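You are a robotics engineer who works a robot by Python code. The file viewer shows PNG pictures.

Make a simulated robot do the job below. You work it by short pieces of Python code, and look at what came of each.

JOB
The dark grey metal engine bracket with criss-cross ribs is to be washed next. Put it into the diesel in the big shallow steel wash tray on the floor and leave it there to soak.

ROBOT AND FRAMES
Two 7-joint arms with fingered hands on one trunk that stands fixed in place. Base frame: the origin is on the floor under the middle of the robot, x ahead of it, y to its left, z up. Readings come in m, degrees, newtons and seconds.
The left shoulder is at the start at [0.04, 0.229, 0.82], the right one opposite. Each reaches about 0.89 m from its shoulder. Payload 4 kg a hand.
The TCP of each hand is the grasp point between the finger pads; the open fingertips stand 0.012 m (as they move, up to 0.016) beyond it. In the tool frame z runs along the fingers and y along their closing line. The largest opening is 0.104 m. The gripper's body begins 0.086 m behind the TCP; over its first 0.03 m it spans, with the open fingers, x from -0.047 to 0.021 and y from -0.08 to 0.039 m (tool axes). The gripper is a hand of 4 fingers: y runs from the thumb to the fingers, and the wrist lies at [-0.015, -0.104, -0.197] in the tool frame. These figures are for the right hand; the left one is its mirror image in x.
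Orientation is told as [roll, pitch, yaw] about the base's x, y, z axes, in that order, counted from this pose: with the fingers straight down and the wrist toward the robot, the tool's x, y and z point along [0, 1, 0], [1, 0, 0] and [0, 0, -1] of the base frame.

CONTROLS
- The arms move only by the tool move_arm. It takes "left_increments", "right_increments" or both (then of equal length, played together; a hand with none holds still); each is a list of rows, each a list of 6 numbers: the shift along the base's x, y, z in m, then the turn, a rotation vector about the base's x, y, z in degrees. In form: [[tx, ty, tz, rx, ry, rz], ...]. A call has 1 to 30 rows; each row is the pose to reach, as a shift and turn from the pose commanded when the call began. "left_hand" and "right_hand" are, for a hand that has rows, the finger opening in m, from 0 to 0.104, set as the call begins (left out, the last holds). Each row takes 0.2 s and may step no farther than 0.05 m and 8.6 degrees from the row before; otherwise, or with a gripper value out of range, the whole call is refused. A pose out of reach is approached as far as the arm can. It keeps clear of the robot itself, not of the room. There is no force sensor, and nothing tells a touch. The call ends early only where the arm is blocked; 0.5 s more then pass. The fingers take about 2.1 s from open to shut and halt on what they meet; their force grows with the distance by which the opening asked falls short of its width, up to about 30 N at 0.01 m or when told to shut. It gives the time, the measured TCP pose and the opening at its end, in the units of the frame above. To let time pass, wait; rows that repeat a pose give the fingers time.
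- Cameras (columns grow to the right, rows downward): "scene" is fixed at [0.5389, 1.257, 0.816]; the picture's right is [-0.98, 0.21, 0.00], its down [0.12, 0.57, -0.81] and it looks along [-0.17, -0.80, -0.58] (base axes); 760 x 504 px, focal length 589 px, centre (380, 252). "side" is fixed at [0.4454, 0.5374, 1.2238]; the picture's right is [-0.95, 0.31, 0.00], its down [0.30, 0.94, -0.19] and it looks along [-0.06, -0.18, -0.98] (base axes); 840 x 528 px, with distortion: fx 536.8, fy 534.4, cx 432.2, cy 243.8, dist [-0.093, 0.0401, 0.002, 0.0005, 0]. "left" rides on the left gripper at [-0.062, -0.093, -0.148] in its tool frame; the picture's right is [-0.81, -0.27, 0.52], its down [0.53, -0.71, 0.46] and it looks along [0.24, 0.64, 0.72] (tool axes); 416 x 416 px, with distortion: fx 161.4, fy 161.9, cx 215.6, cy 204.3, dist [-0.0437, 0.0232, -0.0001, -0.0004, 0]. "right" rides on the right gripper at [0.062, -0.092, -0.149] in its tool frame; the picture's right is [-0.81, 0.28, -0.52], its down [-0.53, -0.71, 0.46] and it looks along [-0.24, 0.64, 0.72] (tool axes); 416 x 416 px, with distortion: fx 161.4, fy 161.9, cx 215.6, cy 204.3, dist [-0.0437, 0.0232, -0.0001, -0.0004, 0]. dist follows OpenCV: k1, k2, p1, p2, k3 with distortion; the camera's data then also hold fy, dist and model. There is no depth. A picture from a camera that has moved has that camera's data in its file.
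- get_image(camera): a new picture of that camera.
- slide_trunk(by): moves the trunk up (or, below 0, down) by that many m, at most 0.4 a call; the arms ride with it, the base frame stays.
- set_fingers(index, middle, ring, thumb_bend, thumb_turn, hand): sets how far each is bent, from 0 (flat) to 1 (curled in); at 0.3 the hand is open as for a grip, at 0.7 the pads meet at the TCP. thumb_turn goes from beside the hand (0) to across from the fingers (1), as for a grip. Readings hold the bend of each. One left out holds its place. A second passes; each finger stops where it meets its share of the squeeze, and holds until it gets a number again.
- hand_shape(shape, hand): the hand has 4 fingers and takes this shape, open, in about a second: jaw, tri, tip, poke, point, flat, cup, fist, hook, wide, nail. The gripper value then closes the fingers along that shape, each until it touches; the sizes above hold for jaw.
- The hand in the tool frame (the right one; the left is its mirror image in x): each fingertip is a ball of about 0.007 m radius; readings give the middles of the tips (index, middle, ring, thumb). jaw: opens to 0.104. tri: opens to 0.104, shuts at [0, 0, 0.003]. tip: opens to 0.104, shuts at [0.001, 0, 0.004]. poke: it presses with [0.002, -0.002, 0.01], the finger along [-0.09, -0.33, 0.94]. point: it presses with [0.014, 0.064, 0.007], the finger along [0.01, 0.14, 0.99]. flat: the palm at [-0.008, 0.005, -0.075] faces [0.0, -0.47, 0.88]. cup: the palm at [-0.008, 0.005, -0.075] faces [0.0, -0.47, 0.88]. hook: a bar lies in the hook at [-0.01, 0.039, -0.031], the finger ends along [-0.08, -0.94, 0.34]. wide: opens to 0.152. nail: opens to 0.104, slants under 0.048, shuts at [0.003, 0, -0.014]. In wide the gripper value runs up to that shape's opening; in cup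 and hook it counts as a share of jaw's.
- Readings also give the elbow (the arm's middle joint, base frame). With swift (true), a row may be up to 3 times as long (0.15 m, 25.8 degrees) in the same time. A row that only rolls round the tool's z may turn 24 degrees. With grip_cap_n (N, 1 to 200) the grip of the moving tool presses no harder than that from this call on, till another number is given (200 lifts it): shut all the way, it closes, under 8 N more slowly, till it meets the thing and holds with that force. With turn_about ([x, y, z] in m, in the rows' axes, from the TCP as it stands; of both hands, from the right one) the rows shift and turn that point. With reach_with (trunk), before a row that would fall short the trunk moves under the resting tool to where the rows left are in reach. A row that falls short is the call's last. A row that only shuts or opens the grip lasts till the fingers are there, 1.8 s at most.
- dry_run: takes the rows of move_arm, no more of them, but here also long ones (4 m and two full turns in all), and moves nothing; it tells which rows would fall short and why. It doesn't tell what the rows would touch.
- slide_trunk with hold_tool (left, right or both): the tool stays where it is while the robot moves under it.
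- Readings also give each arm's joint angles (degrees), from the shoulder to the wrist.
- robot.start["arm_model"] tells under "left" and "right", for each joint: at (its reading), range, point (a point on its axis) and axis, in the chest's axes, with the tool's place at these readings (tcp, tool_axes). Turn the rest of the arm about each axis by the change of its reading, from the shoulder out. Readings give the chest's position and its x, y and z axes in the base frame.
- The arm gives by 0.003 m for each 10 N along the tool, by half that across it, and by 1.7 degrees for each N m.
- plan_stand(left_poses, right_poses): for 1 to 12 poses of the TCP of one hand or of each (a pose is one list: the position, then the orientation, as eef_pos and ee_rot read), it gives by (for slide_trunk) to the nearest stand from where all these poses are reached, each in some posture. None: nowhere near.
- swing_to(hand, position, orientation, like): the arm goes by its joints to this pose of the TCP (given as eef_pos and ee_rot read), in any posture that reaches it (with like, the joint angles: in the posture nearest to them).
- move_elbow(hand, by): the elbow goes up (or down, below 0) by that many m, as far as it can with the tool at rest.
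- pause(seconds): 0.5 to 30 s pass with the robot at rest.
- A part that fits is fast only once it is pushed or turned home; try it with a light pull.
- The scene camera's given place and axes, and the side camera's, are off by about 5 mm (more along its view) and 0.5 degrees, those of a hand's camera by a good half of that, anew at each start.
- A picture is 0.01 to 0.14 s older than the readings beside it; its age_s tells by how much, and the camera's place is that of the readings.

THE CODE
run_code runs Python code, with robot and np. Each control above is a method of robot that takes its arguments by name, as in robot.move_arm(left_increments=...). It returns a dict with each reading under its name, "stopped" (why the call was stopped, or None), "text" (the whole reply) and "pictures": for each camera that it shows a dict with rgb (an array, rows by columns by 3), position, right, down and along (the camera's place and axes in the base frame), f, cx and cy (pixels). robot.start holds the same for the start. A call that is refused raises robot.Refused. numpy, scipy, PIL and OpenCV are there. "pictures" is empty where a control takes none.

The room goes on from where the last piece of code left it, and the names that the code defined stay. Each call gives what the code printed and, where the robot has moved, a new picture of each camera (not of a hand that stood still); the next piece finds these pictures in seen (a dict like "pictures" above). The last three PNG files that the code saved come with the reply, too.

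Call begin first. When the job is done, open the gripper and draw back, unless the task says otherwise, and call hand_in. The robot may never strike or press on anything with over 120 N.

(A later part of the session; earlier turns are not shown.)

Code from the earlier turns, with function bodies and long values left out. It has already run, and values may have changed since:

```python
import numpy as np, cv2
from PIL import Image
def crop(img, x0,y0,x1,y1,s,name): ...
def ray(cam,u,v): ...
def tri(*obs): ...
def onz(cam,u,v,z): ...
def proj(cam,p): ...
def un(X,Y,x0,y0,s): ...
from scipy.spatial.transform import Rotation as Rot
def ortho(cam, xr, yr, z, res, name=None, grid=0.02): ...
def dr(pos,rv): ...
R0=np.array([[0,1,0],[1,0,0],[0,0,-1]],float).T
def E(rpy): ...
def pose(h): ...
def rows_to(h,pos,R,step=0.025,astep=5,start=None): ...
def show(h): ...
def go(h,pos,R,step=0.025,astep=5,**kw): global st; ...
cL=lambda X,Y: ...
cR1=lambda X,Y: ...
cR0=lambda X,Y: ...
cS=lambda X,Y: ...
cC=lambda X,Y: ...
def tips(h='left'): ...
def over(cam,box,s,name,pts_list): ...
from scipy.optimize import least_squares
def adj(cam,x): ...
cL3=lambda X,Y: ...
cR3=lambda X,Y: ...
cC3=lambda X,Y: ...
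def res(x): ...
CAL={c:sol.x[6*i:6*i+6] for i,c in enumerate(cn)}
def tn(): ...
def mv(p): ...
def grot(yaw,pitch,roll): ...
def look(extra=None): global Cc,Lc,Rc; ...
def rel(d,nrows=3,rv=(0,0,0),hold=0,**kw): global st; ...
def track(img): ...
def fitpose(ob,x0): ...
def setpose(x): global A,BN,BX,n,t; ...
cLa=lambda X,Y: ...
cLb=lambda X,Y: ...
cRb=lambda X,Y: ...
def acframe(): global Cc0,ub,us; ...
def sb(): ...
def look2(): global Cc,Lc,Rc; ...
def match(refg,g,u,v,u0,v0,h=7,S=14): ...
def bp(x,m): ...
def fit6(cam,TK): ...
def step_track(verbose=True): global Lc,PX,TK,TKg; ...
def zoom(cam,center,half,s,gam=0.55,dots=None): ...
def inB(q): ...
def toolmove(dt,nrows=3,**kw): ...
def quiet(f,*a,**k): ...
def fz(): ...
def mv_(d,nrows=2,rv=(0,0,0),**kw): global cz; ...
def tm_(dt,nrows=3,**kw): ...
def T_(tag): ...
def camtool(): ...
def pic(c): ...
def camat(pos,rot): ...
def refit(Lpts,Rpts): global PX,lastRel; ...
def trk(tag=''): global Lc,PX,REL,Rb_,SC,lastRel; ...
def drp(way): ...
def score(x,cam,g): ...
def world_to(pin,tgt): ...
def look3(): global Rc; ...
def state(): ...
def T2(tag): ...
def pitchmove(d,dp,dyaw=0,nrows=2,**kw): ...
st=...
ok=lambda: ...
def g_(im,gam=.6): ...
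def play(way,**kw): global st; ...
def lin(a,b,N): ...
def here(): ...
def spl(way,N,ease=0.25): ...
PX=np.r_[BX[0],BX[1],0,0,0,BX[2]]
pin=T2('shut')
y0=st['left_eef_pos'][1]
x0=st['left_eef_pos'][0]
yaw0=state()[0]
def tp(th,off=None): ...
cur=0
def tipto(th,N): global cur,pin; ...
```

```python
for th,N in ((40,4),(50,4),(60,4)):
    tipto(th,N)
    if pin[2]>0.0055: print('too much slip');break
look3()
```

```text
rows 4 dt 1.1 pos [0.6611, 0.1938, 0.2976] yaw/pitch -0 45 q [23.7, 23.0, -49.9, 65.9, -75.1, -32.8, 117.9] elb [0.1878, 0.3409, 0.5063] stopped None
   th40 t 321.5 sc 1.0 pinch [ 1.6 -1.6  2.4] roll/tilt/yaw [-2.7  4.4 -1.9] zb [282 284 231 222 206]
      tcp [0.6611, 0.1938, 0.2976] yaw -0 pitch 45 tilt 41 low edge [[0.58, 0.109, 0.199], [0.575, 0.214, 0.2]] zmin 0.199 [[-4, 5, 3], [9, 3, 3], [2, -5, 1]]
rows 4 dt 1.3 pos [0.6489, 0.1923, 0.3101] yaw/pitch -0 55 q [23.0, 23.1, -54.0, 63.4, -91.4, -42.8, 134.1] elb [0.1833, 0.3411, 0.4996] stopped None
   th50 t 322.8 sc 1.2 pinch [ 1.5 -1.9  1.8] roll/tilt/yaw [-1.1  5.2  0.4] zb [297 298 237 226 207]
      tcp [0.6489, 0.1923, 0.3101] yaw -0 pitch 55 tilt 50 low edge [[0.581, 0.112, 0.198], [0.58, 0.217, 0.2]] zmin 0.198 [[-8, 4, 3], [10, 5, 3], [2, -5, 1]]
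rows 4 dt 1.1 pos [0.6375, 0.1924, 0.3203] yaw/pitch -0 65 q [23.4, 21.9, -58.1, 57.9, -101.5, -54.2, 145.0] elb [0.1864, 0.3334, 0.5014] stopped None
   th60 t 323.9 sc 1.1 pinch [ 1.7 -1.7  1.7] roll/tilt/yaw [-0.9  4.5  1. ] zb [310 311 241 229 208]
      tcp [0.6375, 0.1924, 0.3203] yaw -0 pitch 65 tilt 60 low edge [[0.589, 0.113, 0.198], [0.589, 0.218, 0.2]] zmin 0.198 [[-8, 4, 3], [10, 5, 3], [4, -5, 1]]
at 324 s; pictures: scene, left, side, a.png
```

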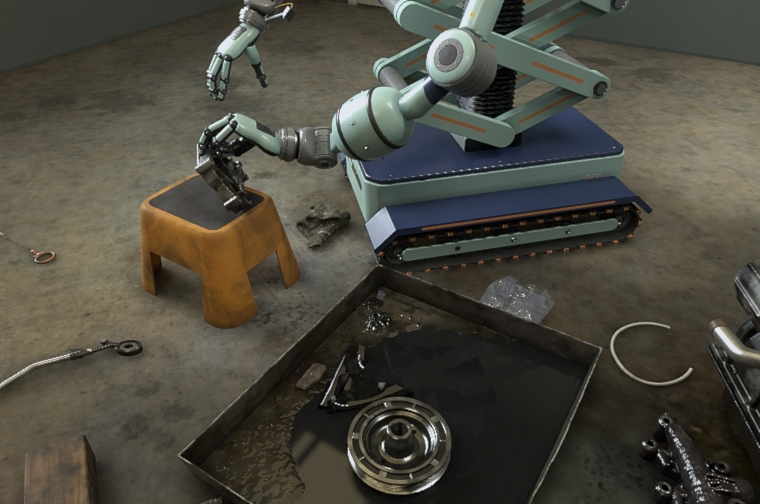

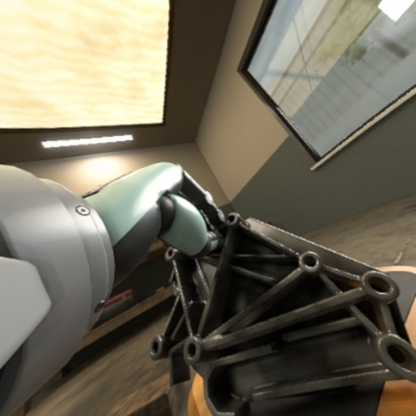

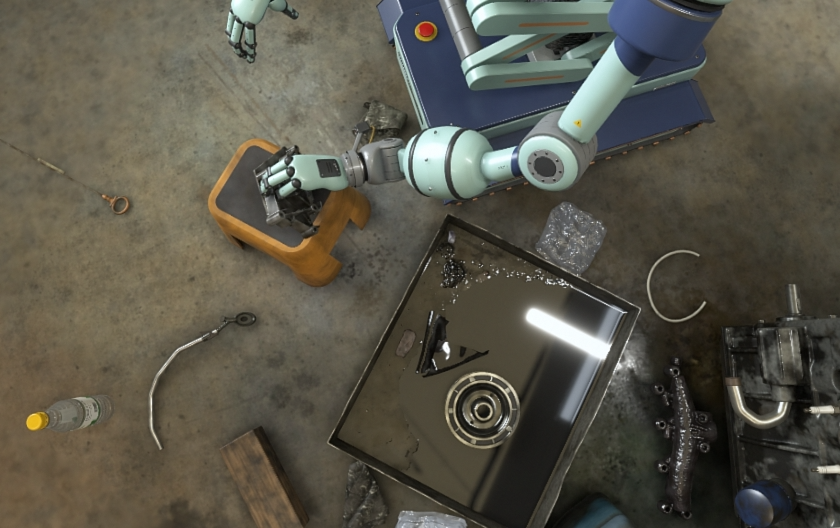

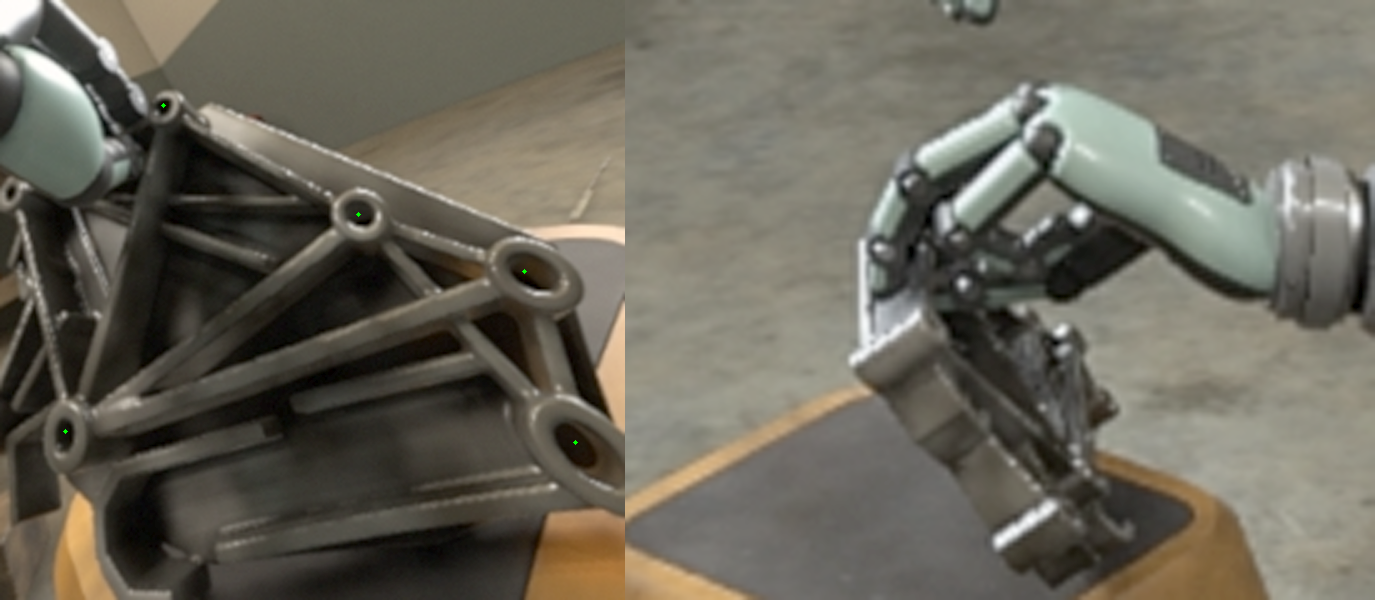

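```python
am=robot.start['arm_model']['left']
def fk(q):
    T_R=np.eye(3);T_p=np.zeros(3)
    for i in range(7):
        a=np.array(am['axis'][i]);pt=np.array(am['point'][i]);Ri=Rot.from_rotvec(a/np.linalg.norm(a)*np.radians(q[i]-am['at'][i])).as_matrix()
        T_p=T_p+T_R@(pt-Ri@pt);T_R=T_R@Ri
    C=np.array(st['chest axes']).T
    return np.array(st['chest position'])+C@(T_p+T_R@np.array(am['tcp'])),C@T_R@np.array(am['tool_axes']).T
qn=np.array(st['left_joint angles']);p_,M_=fk(qn);print(p_,st['left_eef_pos'],np.abs(M_-pose('left')[1].as_matrix()@R0).max())
def ik(w,q0,q3=None):
    Mt=grot(w[1],w[2],0).as_matrix()@R0
    def f(q):
        p,M=fk(q);r=list((p-np.array(w[0]))*1000)+list(Rot.from_matrix(M@Mt.T).as_rotvec(degrees=True)*3)+list((q-q0)*0.01)
        if q3 is not None: r.append(q[2]-q3)
        return r
    return least_squares(f,q0).x
for P_ in (66,72):
    CAR=[((0.63,0.195,0.34),2,P_),((0.60,0.25,0.37),12,P_),((0.47,0.42,0.37),33,P_),((0.34,0.52,0.32),47,P_),((0.255,0.555,0.25),55,64)]
    for q3 in (None,-50):
        q=qn.copy();print('pitch',P_,'q3',q3)
        for w in spl([here()]+CAR,12,ease=0.01):
            q=ik(w,q,q3);print('  ',w[0].round(3),round(w[1]),round(w[2]),q.round())
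```

```text
[0.6327 0.192  0.3276] [0.6375, 0.1924, 0.3203] 0.010811634306759188
pitch 66 q3 None
max step 0.052 6.8
   [0.62  0.208 0.356] 5 67 [ 19.  24. -53.  68. -96. -56. 134.]
   [0.6   0.251 0.37 ] 12 66 [ 14.  28. -49.  77. -91. -58. 126.]
   [0.575 0.295 0.376] 18 65 [ 10.  31. -45.  82. -87. -61. 122.]
   [0.547 0.335 0.379] 23 65 [  5.  34. -42.  86. -85. -65. 120.]
   [0.516 0.373 0.377] 27 66 [  1.  37. -40.  89. -84. -69. 121.]
   [0.482 0.408 0.372] 32 66 [ -4.  40. -37.  91. -83. -73. 122.]
   [0.446 0.442 0.365] 36 66 [ -9.  42. -35.  91. -83. -77. 125.]
   [0.408 0.474 0.353] 40 66 [-13.  43. -34.  90. -82. -81. 128.]
   [0.369 0.503 0.337] 44 66 [-17.  43. -32.  88. -81. -85. 132.]
   [0.33  0.525 0.313] 48 66 [-20.  42. -31.  84. -81. -87. 136.]
   [0.292 0.542 0.283] 52 65 [-21.  39. -31.  77. -80. -89. 141.]
   [0.255 0.555 0.25 ] 55 64 [-21.  36. -31.  69. -80. -90. 147.]
pitch 66 q3 -50
max step 0.052 6.8
   [0.62  0.208 0.356] 5 67 [ 18.  23. -50.  68. -99. -54. 134.]
   [0.6   0.251 0.37 ] 12 66 [ 15.  28. -50.  77. -90. -59. 126.]
   [0.575 0.295 0.376] 18 65 [ 12.  33. -50.  82. -84. -64. 122.]
   [0.547 0.335 0.379] 23 65 [ 10.  38. -50.  86. -80. -70. 121.]
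   [0.516 0.373 0.377] 27 66 [  6.  42. -50.  89. -78. -75. 122.]
   [0.482 0.408 0.372] 32 66 [  3.  45. -50.  91. -76. -81. 124.]
   [0.446 0.442 0.365] 36 66 [ -1.  48. -50.  91. -75. -86. 127.]
   [0.408 0.474 0.353] 40 66 [ -4.  50. -50.  90. -73. -91. 130.]
   [0.369 0.503 0.337] 44 66 [ -8.  50. -50.  88. -71. -95. 134.]
   [0.33  0.525 0.313] 48 66 [-11.  49. -50.  84. -70. -98. 139.]
   [0.292 0.542 0.283] 52 65 [-13.  47. -50.  77. -68. -99. 144.]
   [0.255 0.555 0.25 ] 55 64 [-14.  43. -50.  69. -66. -99. 150.]
pitch 72 q3 None
max step 0.053 7.3
   [0.624 0.204 0.35 ] 4 74 [  23.   20.  -57.   56. -105.  -64.  146.]
   [0.602 0.245 0.369] 11 72 [ 17.  26. -52.  69. -98. -64. 135.]
   [0.577 0.29  0.378] 18 70 [ 12.  30. -47.  78. -92. -65. 127.]
   [0.549 0.332 0.381] 23 69 [  7.  34. -44.  83. -89. -68. 124.]
   [0.518 0.37  0.379] 27 70 [  3.  36. -42.  85. -88. -72. 125.]
   [0.483 0.407 0.373] 31 72 [ -2.  38. -40.  85. -89. -77. 127.]
   [0.446 0.442 0.364] 36 73 [ -6.  40. -39.  84. -89. -82. 130.]
   [0.407 0.475 0.352] 40 73 [-10.  41. -37.  83. -88. -86. 133.]
   [0.367 0.504 0.335] 44 73 [-14.  41. -35.  80. -87. -90. 136.]
   [0.328 0.526 0.312] 48 71 [-17.  40. -34.  77. -85. -92. 140.]
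   [0.291 0.542 0.283] 52 68 [-19.  38. -33.  74. -82. -92. 143.]
   [0.255 0.555 0.25 ] 55 64 [-21.  36. -33.  69. -79. -91. 147.]
pitch 72 q3 -50
max step 0.053 7.3
   [0.624 0.204 0.35 ] 4 74 [  20.   18.  -50.   56. -112.  -61.  147.]
   [0.602 0.245 0.369] 11 72 [  16.   25.  -50.   69. -100.  -63.  135.]
   [0.577 0.29  0.378] 18 70 [ 13.  31. -50.  78. -90. -67. 127.]
   [0.549 0.332 0.381] 23 69 [ 10.  36. -50.  83. -85. -72. 124.]
   [0.518 0.37  0.379] 27 70 [  7.  39. -50.  85. -83. -77. 125.]
   [0.483 0.407 0.373] 31 72 [  3.  42. -50.  85. -83. -83. 128.]
   [0.446 0.442 0.364] 36 73 [ -0.  45. -50.  84. -82. -89. 131.]
   [0.407 0.475 0.352] 40 73 [ -3.  46. -50.  83. -80. -94. 134.]
   [0.367 0.504 0.335] 44 73 [ -7.  47. -50.  80. -78. -98. 137.]
   [0.328 0.526 0.312] 48 71 [  -9.   46.  -50.   77.  -74. -100.  141.]
   [0.291 0.542 0.283] 52 68 [ -12.   45.  -50.   74.  -70. -101.  145.]
   [0.255 0.555 0.25 ] 55 64 [-14.  43. -50.  69. -66. -99. 150.]
at 324 s; pictures: none, as the robot has not moved
```

```python
play(spl([here(),((0.634,0.192,0.328),1,68),((0.632,0.194,0.337),2,70)],6,ease=0.4));pin=T2('off')
for i in range(3):
    if pin[2]>0.006: break
    st=robot.pause(seconds=0.8);pin=T2('hover')
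look3()
```

```text
max step 0.004 1.5
rows 6 dt 1.7 pos [0.6317, 0.1944, 0.336] yaw/pitch 2 70 q [22.9, 20.7, -57.8, 57.1, -103.8, -60.6, 144.9] elb [0.1844, 0.328, 0.497] stopped None
   off t 325.6 sc 1.1 pinch [ 1.2 -2.4  1.1] roll/tilt/yaw [-2.7 -1.   1.3] zb [327 330 255 239 215]
      tcp [0.6317, 0.1944, 0.336] yaw 2 pitch 70 tilt 71 low edge [[0.612, 0.116, 0.205], [0.604, 0.22, 0.209]] zmin 0.205 [[-3, 4, 3], [9, 4, 3], [2, -6, 1]]
   hover t 326.4 sc 1.1 pinch [ 1.3 -2.4  0.3] roll/tilt/yaw [-2.6 -2.   4. ] zb [326 333 258 235 212]
      tcp [0.6318, 0.1945, 0.336] yaw 2 pitch 70 tilt 72 low edge [[0.612, 0.122, 0.201], [0.605, 0.227, 0.21]] zmin 0.201 [[-7, 3, 4], [9, 4, 3], [2, -6, 1]]
   hover t 327.2 sc 1.0 pinch [ 1.3 -2.5  0.8] roll/tilt/yaw [-2.6 -1.8  3.6] zb [326 333 258 235 212]
      tcp [0.6318, 0.1946, 0.336] yaw 2 pitch 70 tilt 72 low edge [[0.612, 0.121, 0.202], [0.605, 0.226, 0.21]] zmin 0.202 [[-8, 4, 4], [9, 4, 3], [2, -6, 1]]
   hover t 328.0 sc 1.1 pinch [ 1.4 -2.6  0.8] roll/tilt/yaw [-2.7 -1.9  3.4] zb [326 332 257 235 212]
      tcp [0.6318, 0.1946, 0.336] yaw 2 pitch 70 tilt 72 low edge [[0.612, 0.121, 0.202], [0.606, 0.225, 0.209]] zmin 0.202 [[-8, 4, 4], [9, 4, 3], [2, -6, 1]]
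at 328 s; pictures: scene, left, side, a.png
```

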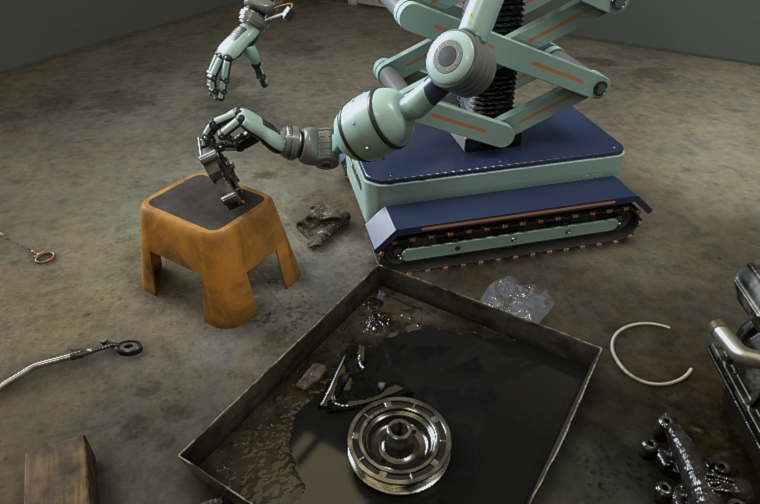

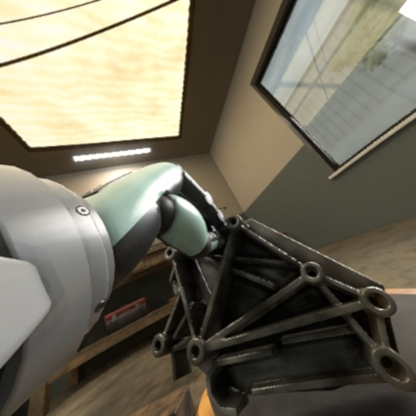

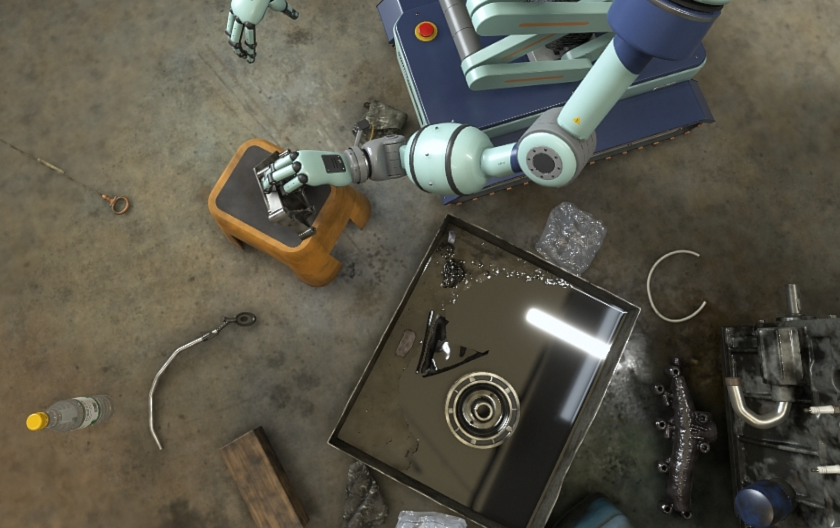

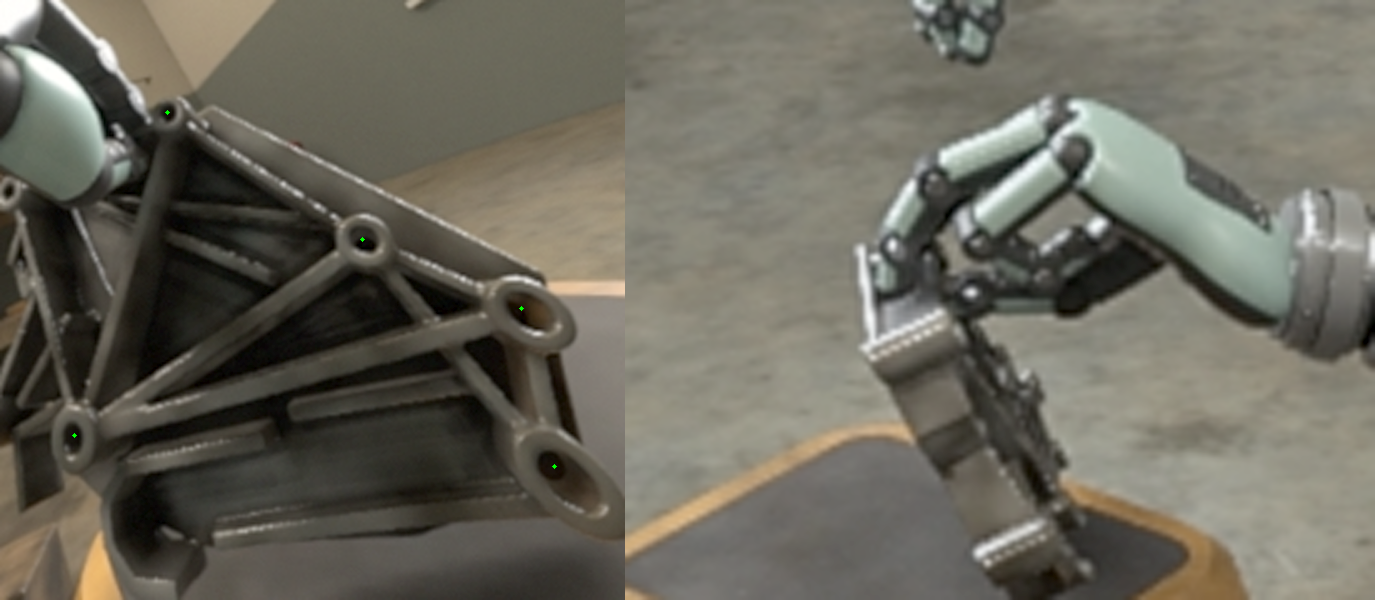

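```python
play(spl([here(),((0.631,0.195,0.346),3,70),((0.630,0.196,0.356),4,70)],6,ease=0.4));pin=T2('off2')
for i in range(2):
    if pin[2]>0.006: break
    st=robot.pause(seconds=0.8);pin=T2('hover')
look3()
```

```text
max step 0.005 0.4
rows 6 dt 1.4 pos [0.6312, 0.1946, 0.3559] yaw/pitch 4 70 q [21.2, 22.4, -55.3, 64.2, -100.9, -59.2, 138.4] elb [0.1744, 0.3389, 0.4935] stopped None
   off2 t 329.4 sc 1.0 pinch [ 0.8 -2.6  0.4] roll/tilt/yaw [-3.2 -2.4  2.5] zb [347 352 277 256 233]
      tcp [0.6312, 0.1946, 0.3559] yaw 4 pitch 70 tilt 73 low edge [[0.616, 0.118, 0.222], [0.605, 0.222, 0.229]] zmin 0.222 [[-8, 4, 4], [9, 3, 2], [2, -6, 1]]
   hover t 330.2 sc 1.1 pinch [ 1.  -2.3  1.3] roll/tilt/yaw [-5.3 -1.4  0.2] zb [348 351 275 259 235]
      tcp [0.6313, 0.1951, 0.3562] yaw 4 pitch 70 tilt 72 low edge [[0.62, 0.115, 0.225], [0.603, 0.218, 0.229]] zmin 0.225 [[-8, 4, 4], [10, 3, 3], [2, -6, 1]]
   hover t 331.0 sc 1.0 pinch [ 1.  -2.3  1.2] roll/tilt/yaw [-5.7 -1.4 -0.4] zb [348 350 274 259 236]
      tcp [0.63, 0.1964, 0.3559] yaw 4 pitch 70 tilt 72 low edge [[0.62, 0.115, 0.225], [0.602, 0.219, 0.228]] zmin 0.225 [[-8, 4, 4], [10, 4, 3], [1, -5, 2]]
at 331 s; pictures: scene, left, side, a.png
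```

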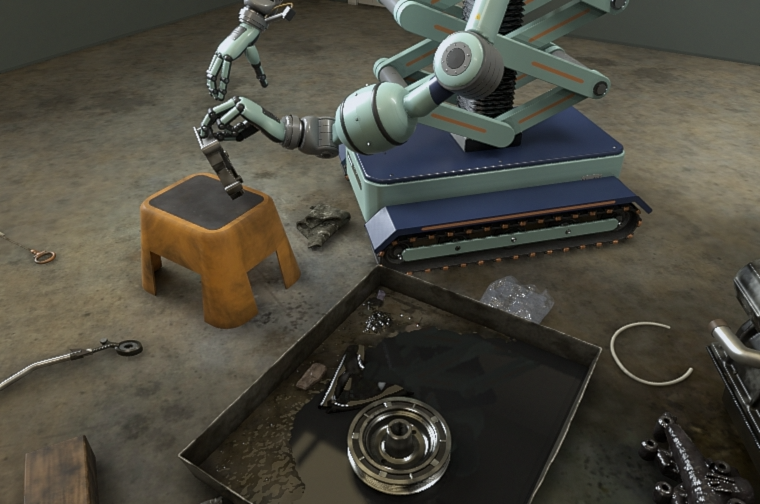

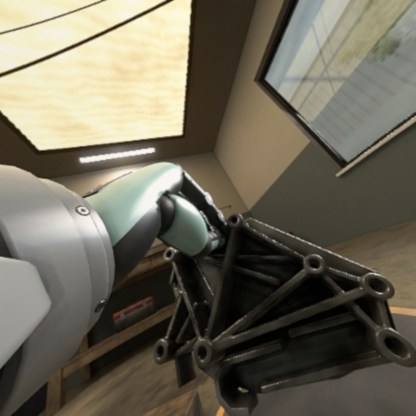

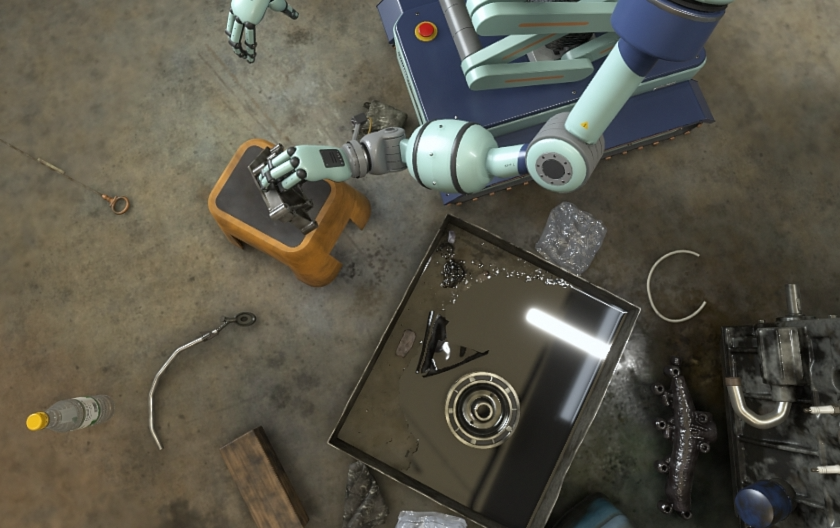

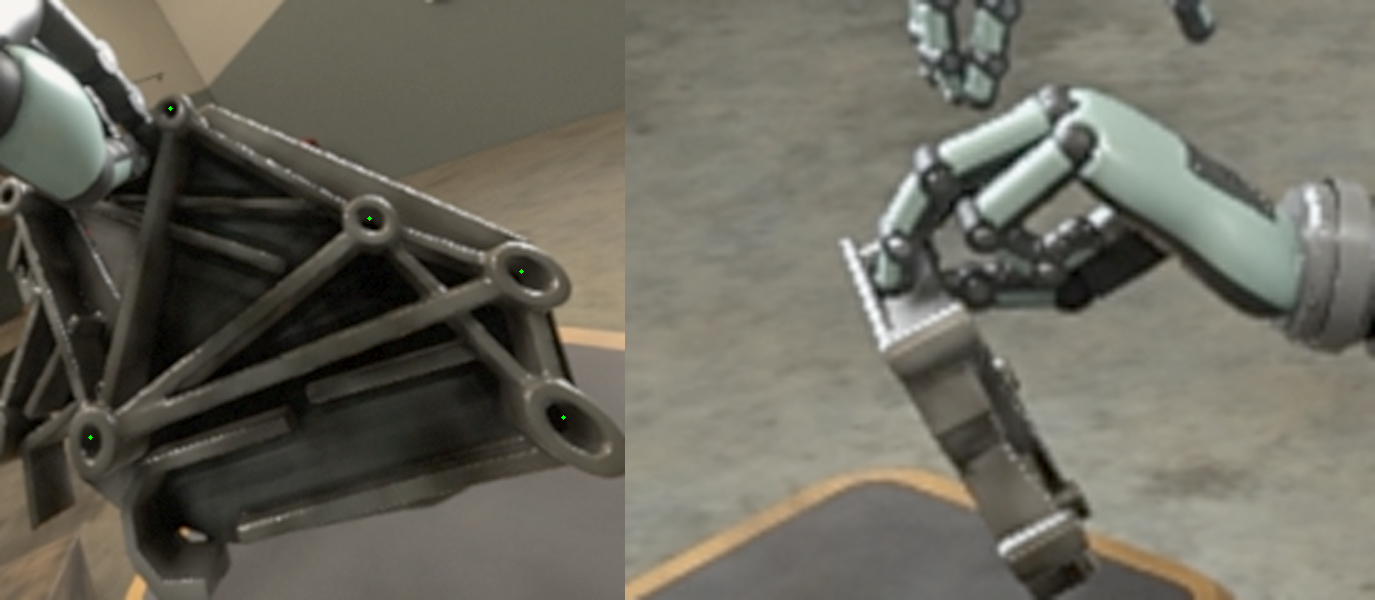

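```python
pin=T2('pre')
if pin[2]<0.0045 and abs(REL[0])<12:
    CAR=[((0.60,0.255,0.368),12,70),((0.47,0.42,0.36),33,70),((0.34,0.52,0.315),47,70),((0.262,0.55,0.25),54,66),((0.24,0.55,0.195),55,61)]
    play(spl([here()]+CAR,28))
    pin=T2('over tray')
look3()
```

```text
pre t 331.0 sc 1.0 pinch [ 0.9 -2.3  1.1] roll/tilt/yaw [-5.7 -1.5 -0.4] zb [348 350 274 259 236]
      tcp [0.63, 0.1964, 0.3559] yaw 4 pitch 70 tilt 72 low edge [[0.62, 0.115, 0.225], [0.602, 0.219, 0.228]] zmin 0.225 [[-8, 4, 4], [10, 4, 3], [1, -5, 2]]
max step 0.029 2.8
rows 28 dt 5.9 pos [0.2394, 0.5471, 0.1961] yaw/pitch 55 61 q [-17.1, 30.1, -33.5, 55.5, -81.3, -87.9, 155.2] elb [-0.0269, 0.3871, 0.4966] stopped None
   over tray t 336.9 sc 1.0 pinch [-0.  -1.5  5.1] roll/tilt/yaw [-11.3  -1.6   3.2] zb [181 193 125  91  71]
      tcp [0.2394, 0.5471, 0.1961] yaw 55 pitch 61 tilt 62 low edge [[0.28, 0.482, 0.061], [0.187, 0.528, 0.077]] zmin 0.061 [[-11, 6, 4], [9, 5, 4], [1, -5, 1]]
at 337 s; pictures: scene, left, side, a.png
```

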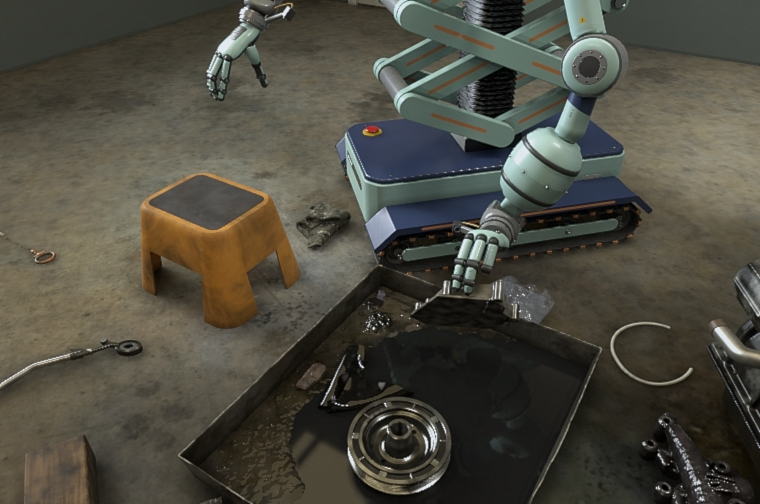

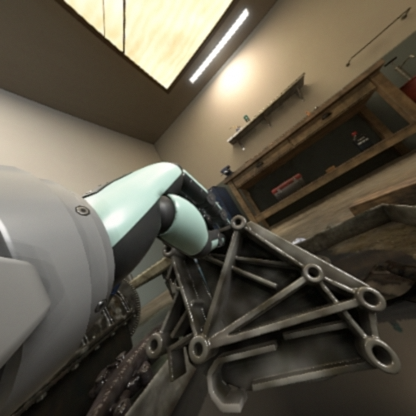

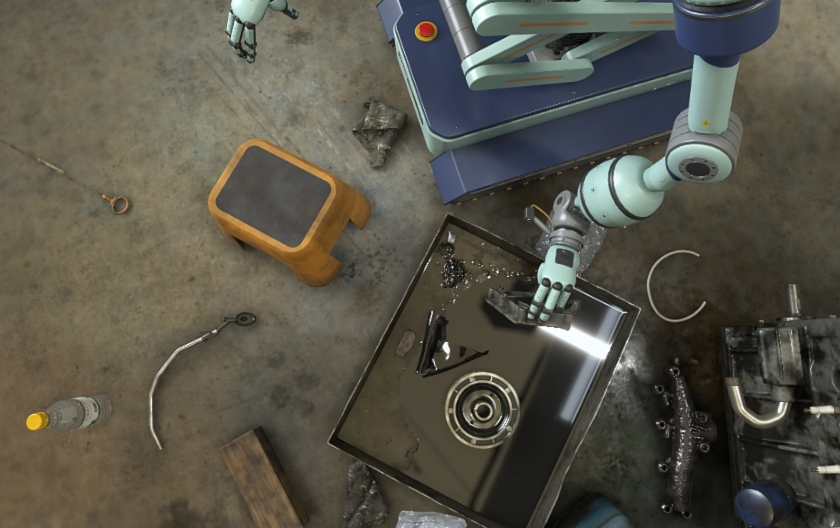

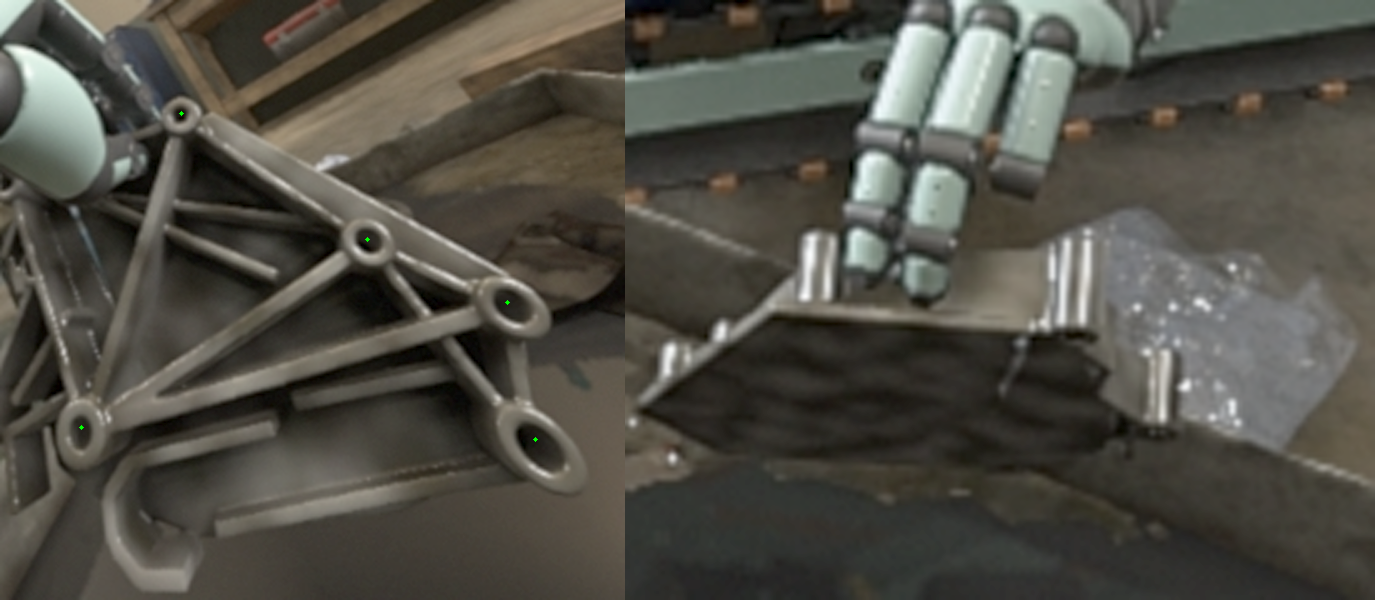

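```python
play(spl([here(),((0.234,0.538,0.165),55,58),((0.229,0.531,0.136),55,55)],8,ease=0.35));pin=T2('touch')
fv=np.array([np.cos(np.radians(58)),np.sin(np.radians(58)),0]);sh0=np.array([0.04,0.23,0])
def lp(th,zf=0.003):
    r=np.radians(th);hh=0.021
    re=0.281+0.017*min(th,55)/55
    p=sh0+fv*(re+0.127*np.cos(r)-hh*np.sin(r))+[0,0,zf+0.127*np.sin(r)+hh*np.cos(r)]
    return (p,55,th+3)
print(lp(52),lp(0))
if pin[2]<0.011:
    play(spl([here(),lp(50),lp(42)],6,ease=0.35));pin=T2('42')
look3()
```

```text
max step 0.011 1.0
rows 8 dt 3.0 pos [0.2285, 0.532, 0.1372] yaw/pitch 55 55 q [-9.8, 22.5, -36.5, 36.0, -82.5, -82.7, 165.3] elb [0.0081, 0.343, 0.4715] stopped None
   touch t 339.9 sc 1.1 pinch [-0.4 -2.4  6. ] roll/tilt/yaw [-15.1  -3.9  -6.4] zb [123 127  58  40  19]
      tcp [0.2285, 0.532, 0.1372] yaw 55 pitch 55 tilt 59 low edge [[0.287, 0.463, 0.009], [0.188, 0.498, 0.015]] zmin 0.009 [[-4, 5, 3], [10, 3, 3], [0, -6, 1]]
(array([0.2301, 0.5342, 0.116 ]), 55, 55) (array([0.2562, 0.576 , 0.024 ]), 55, 3)
max step 0.011 3.4
rows 6 dt 1.7 pos [0.2406, 0.5508, 0.1066] yaw/pitch 55 45 q [-10.1, 22.8, -27.8, 36.5, -86.0, -68.1, 163.9] elb [0.0089, 0.3494, 0.4753] stopped None
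   42 t 341.6 sc 1.2 pinch [0.4 0.6 6.8] roll/tilt/yaw [ -7.    2.7 -12.7] zb [92 87 31 35 17]
      tcp [0.2406, 0.5508, 0.1066] yaw 55 pitch 45 tilt 42 low edge [[0.298, 0.446, 0.01], [0.2, 0.483, 0.003]] zmin 0.003 [[-9, 11, 5], [10, 6, 5], [1, -2, 0]]
at 342 s; pictures: scene, left, side, a.png
```

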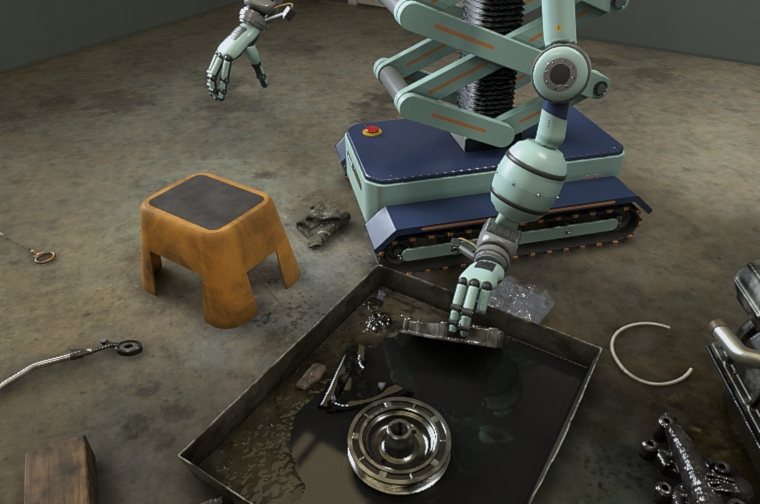

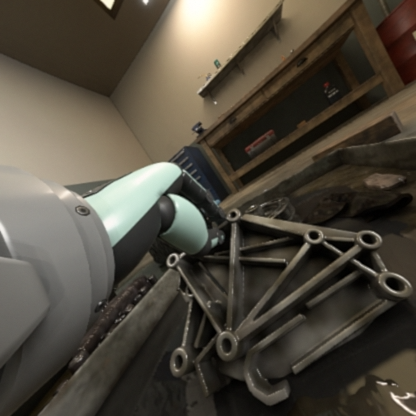

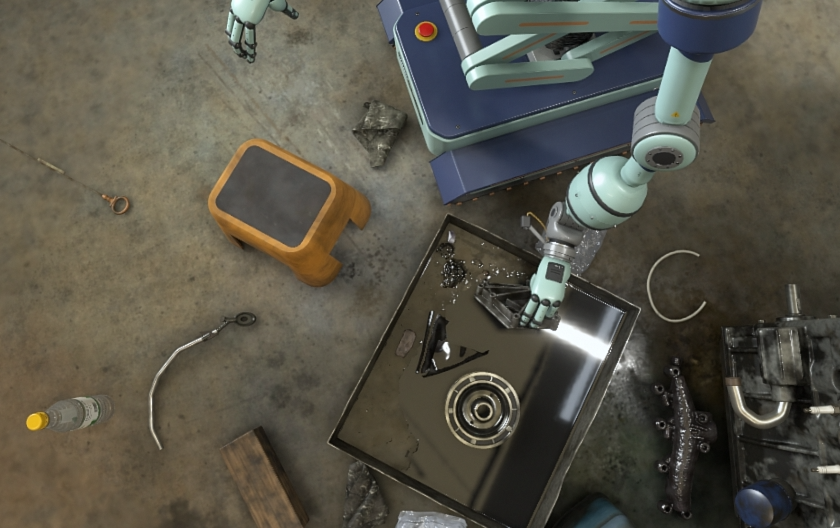

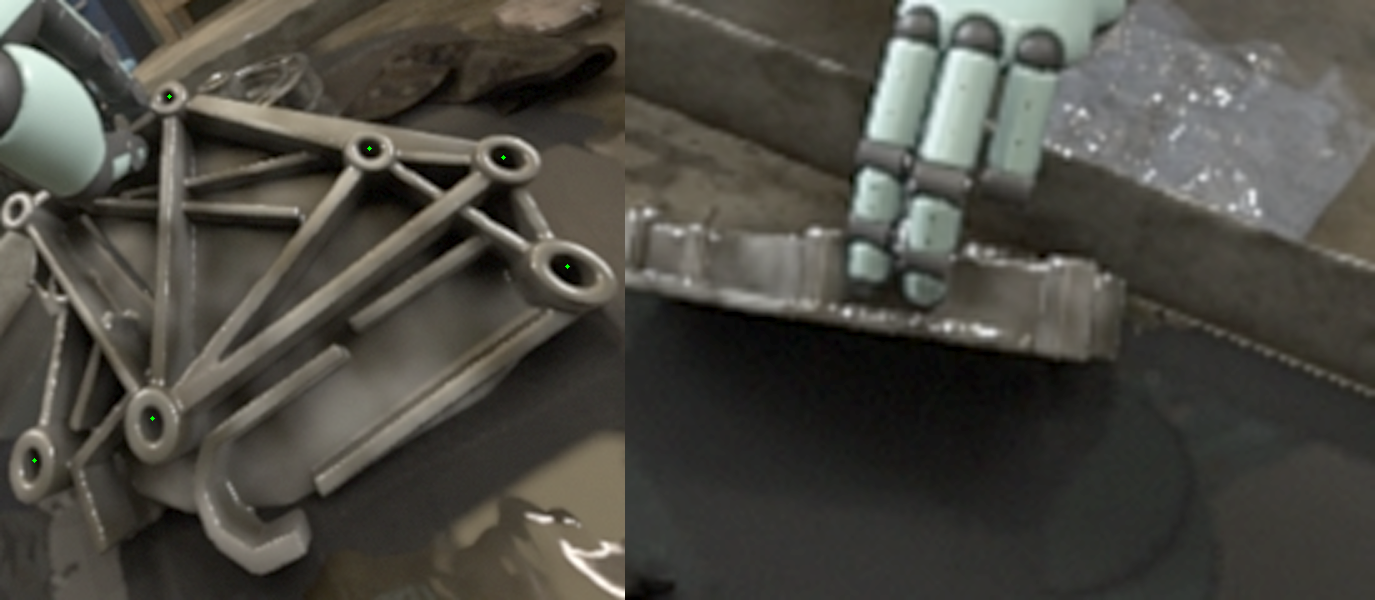

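```python
play(spl([here(),((0.246,0.567,0.086),61,34),((0.249,0.577,0.067),64,24)],7,ease=0.3));pin=T2('20')
play(spl([here(),((0.249,0.581,0.047),65,14),((0.247,0.581,0.029),65,7)],7,ease=0.3));pin=T2('2')
look3()
```

```text
max step 0.009 4.2
rows 7 dt 1.9 pos [0.248, 0.5741, 0.0628] yaw/pitch 64 23 q [-10.4, 26.1, -18.2, 44.9, -64.5, -45.3, 144.2] elb [0.0118, 0.3745, 0.482] stopped None
   20 t 343.5 sc 0.8 pinch [-0.1 -1.4  7.7] roll/tilt/yaw [-1.4 10.9 -1.9] zb [39 40 23 18 13]
      tcp [0.248, 0.5741, 0.0628] yaw 64 pitch 23 tilt 13 low edge [[0.277, 0.432, 0.011], [0.18, 0.474, 0.012]] zmin 0.011 [[-12, 7, 4], [9, 7, 5], [2, -3, 0]]
max step 0.007 3.2
rows 7 dt 1.9 pos [0.2468, 0.5805, 0.0295] yaw/pitch 65 7 q [-5.3, 28.0, -15.8, 37.2, -46.3, -27.0, 128.3] elb [0.0397, 0.3873, 0.4884] stopped None
   2 t 345.4 sc 0.7 pinch [-0.1 -2.4  7.9] roll/tilt/yaw [ 0.4 11.  -2.2] zb [ 5  5 11 11 13]
      tcp [0.2468, 0.5805, 0.0295] yaw 65 pitch 7 tilt -4 low edge [[0.273, 0.429, 0.014], [0.176, 0.47, 0.014]] zmin 0.011 [[-8, 6, 4], [8, 6, 6], [2, -3, 0]]
at 345 s; pictures: scene, left, side, a.png
```

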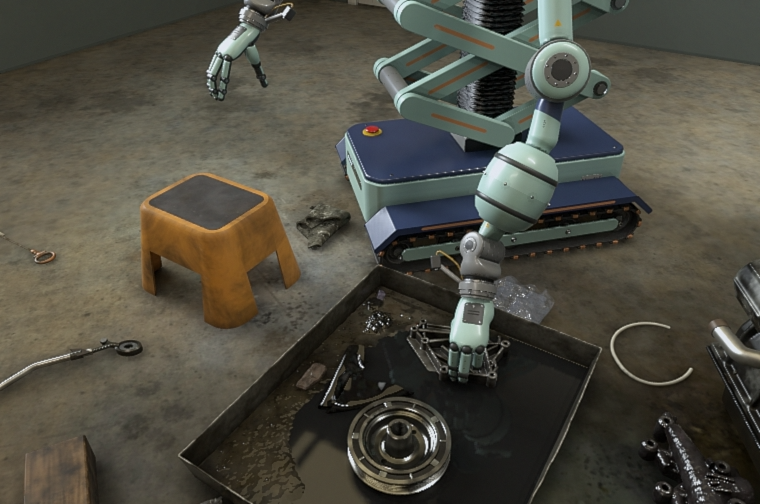

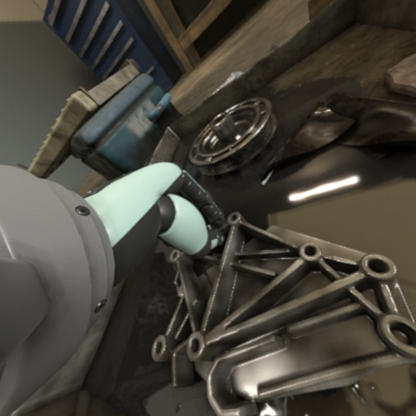

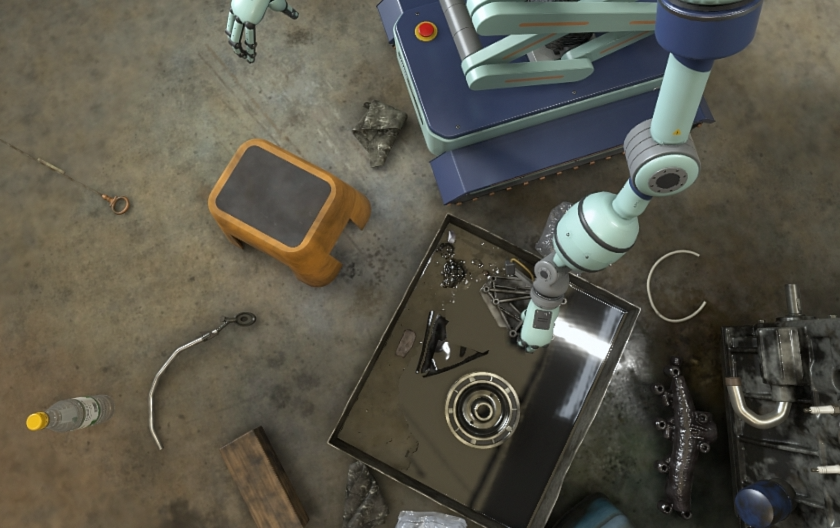

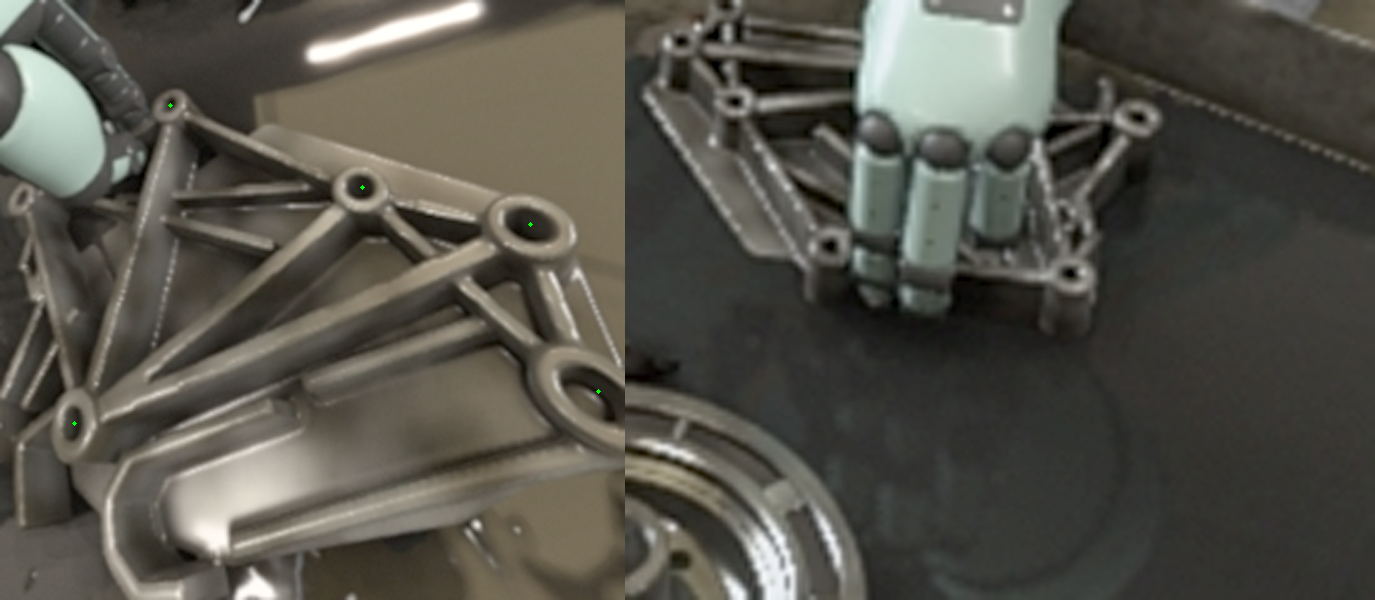

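```python
mv_([0,0,0],1,left_hand=0.012);pin=T2('open')
mv_([0,0,0.035],4);lastRel=None;pin=T2('up')
look3()
```

```text
open t 346.8 sc 0.7 pinch [-0.5 -3.2  8.5] roll/tilt/yaw [ 0.2 11.6 -2.4] zb [ 4  5 12 11 13]
      tcp [0.2463, 0.581, 0.0294] yaw 65 pitch 7 tilt -5 low edge [[0.272, 0.429, 0.014], [0.176, 0.47, 0.015]] zmin 0.011 [[-7, 13, 4], [9, 14, 4], [0, -14, 3]]
   up t 348.0 sc 0.8 pinch [-0.2 -8.1 42.9] roll/tilt/yaw [ 0.6 11.5 -2.1] zb [ 5  5 11 12 14]
      tcp [0.2466, 0.58, 0.0645] yaw 65 pitch 7 tilt -5 low edge [[0.271, 0.427, 0.015], [0.174, 0.469, 0.015]] zmin 0.012 [[-7, 13, 4], [9, 12, 4], [0, -14, 3]]
at 348 s; pictures: scene, left, side, a.png
```

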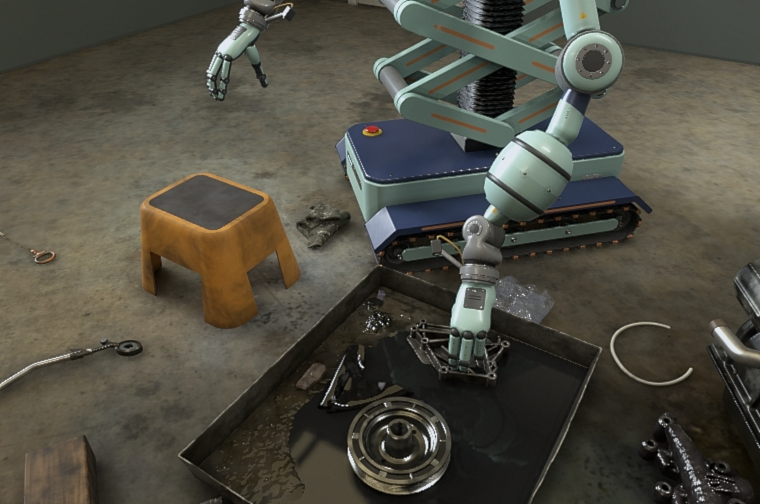

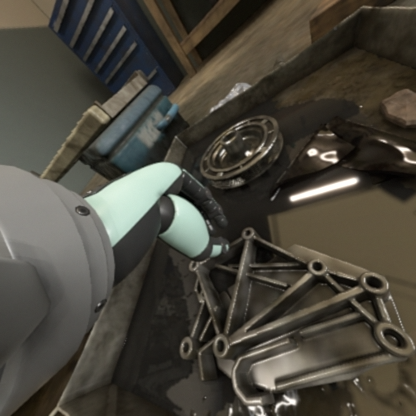

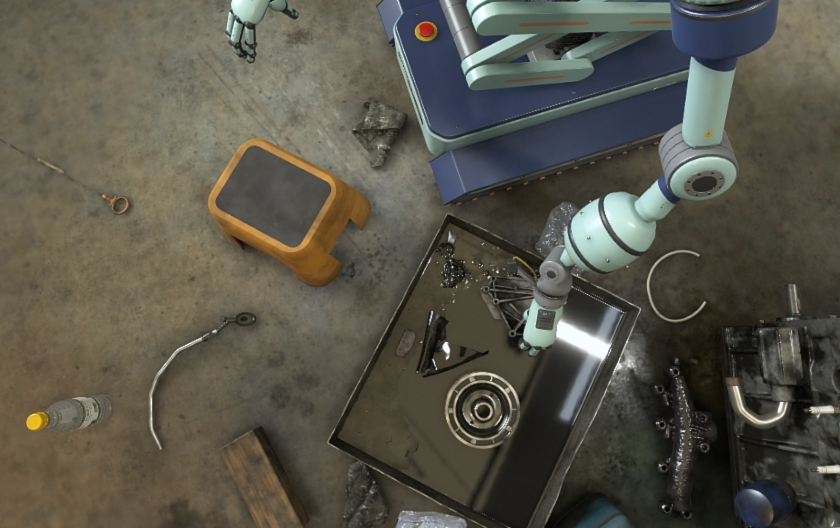

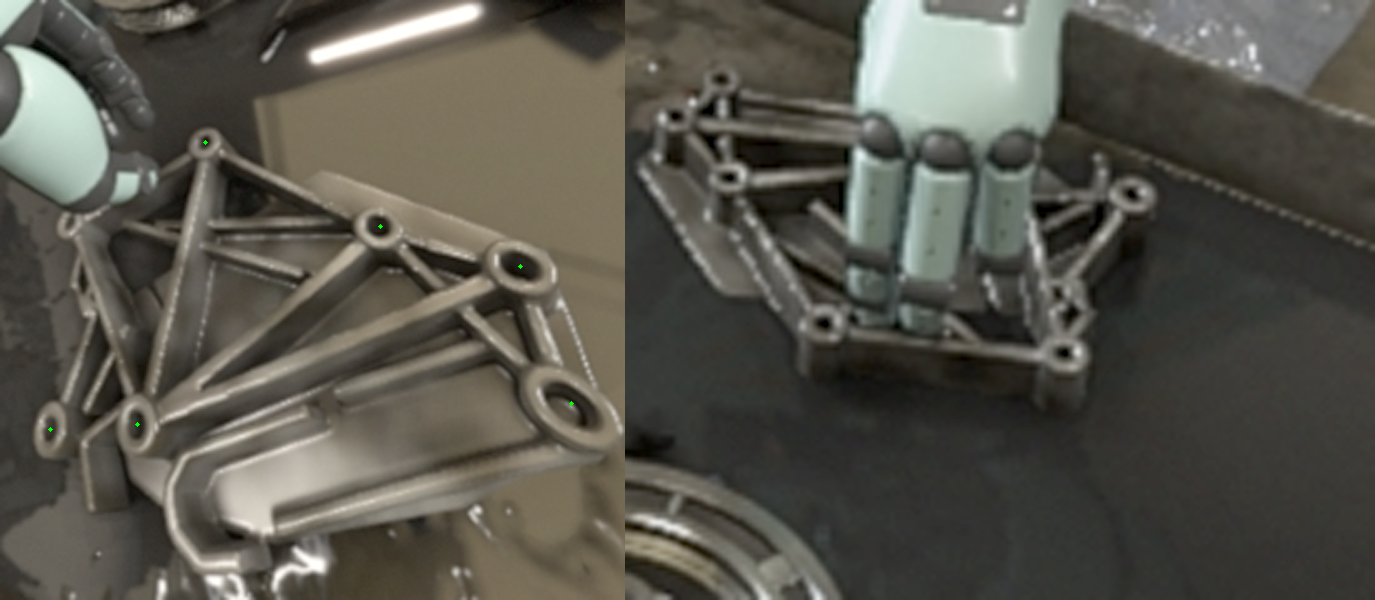

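```python
PX0=PX.copy()
cB=bp(PX0,[0.02,0.0635,0.217]);tv=Rot.from_rotvec(PX0[3:]).apply([1,0,0]);psi=np.degrees(np.arctan2(tv[1],tv[0]))-90
print('centre',cB,'psi',psi)
play(lin(here(),((cB[0]+0.004,cB[1]+0.009,0.115),psi,0),6))
st=robot.hand_shape(shape='wide',hand='left');print(st['left_fingertips'],st['left_finger_gap'])
drp([((cB[0],cB[1],0.06),psi,0),((cB[0],cB[1],0.02),psi,-2),((0.21,0.55,0.017),psi,-2),((0.198,0.58,0.014),psi+3,-2),((0.195,0.59,0.014),psi+3,-2),((0.192,0.60,0.014),psi+3,-2)])
Lc=adj(pic('left'),CAL['left']);Sc=adj(pic('side'),CAL['side']);Cc=adj(pic('scene'),CAL['scene'])
dots=[bp(PX0,m) for m in ([0.02,0.125,0.223],[0.0425,0.1246,0.223],[-0.02,0.125,0.223],[0.02,0,0.23])]+[[0.6-y,y,0.06] for y in (0.38,0.42,0.46)]
Image.fromarray(zoom(Lc,cB,105,4,dots=dots)).save('a.png')
Image.fromarray(zoom(Cc,cB,70,6,dots=dots)).save('b.png')
```

```text
centre [0.2276 0.5163 0.027 ] psi 66.73147991972627
rows 6 dt 1.5 pos [0.2322, 0.526, 0.1154] yaw/pitch 66 0 q [-26.1, 39.0, -12.8, 81.4, -13.8, -48.1, 107.3] elb [-0.0522, 0.4408, 0.5418] stopped None
[[-0.0066, 0.0823, -0.0135], [0.0108, 0.0803, -0.0104], [0.0308, 0.0747, -0.0121], [0.0007, -0.0821, -0.0122]] 0.1502
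every row is in reach
at 350 s; pictures: scene, left, side, a.png, b.png
```

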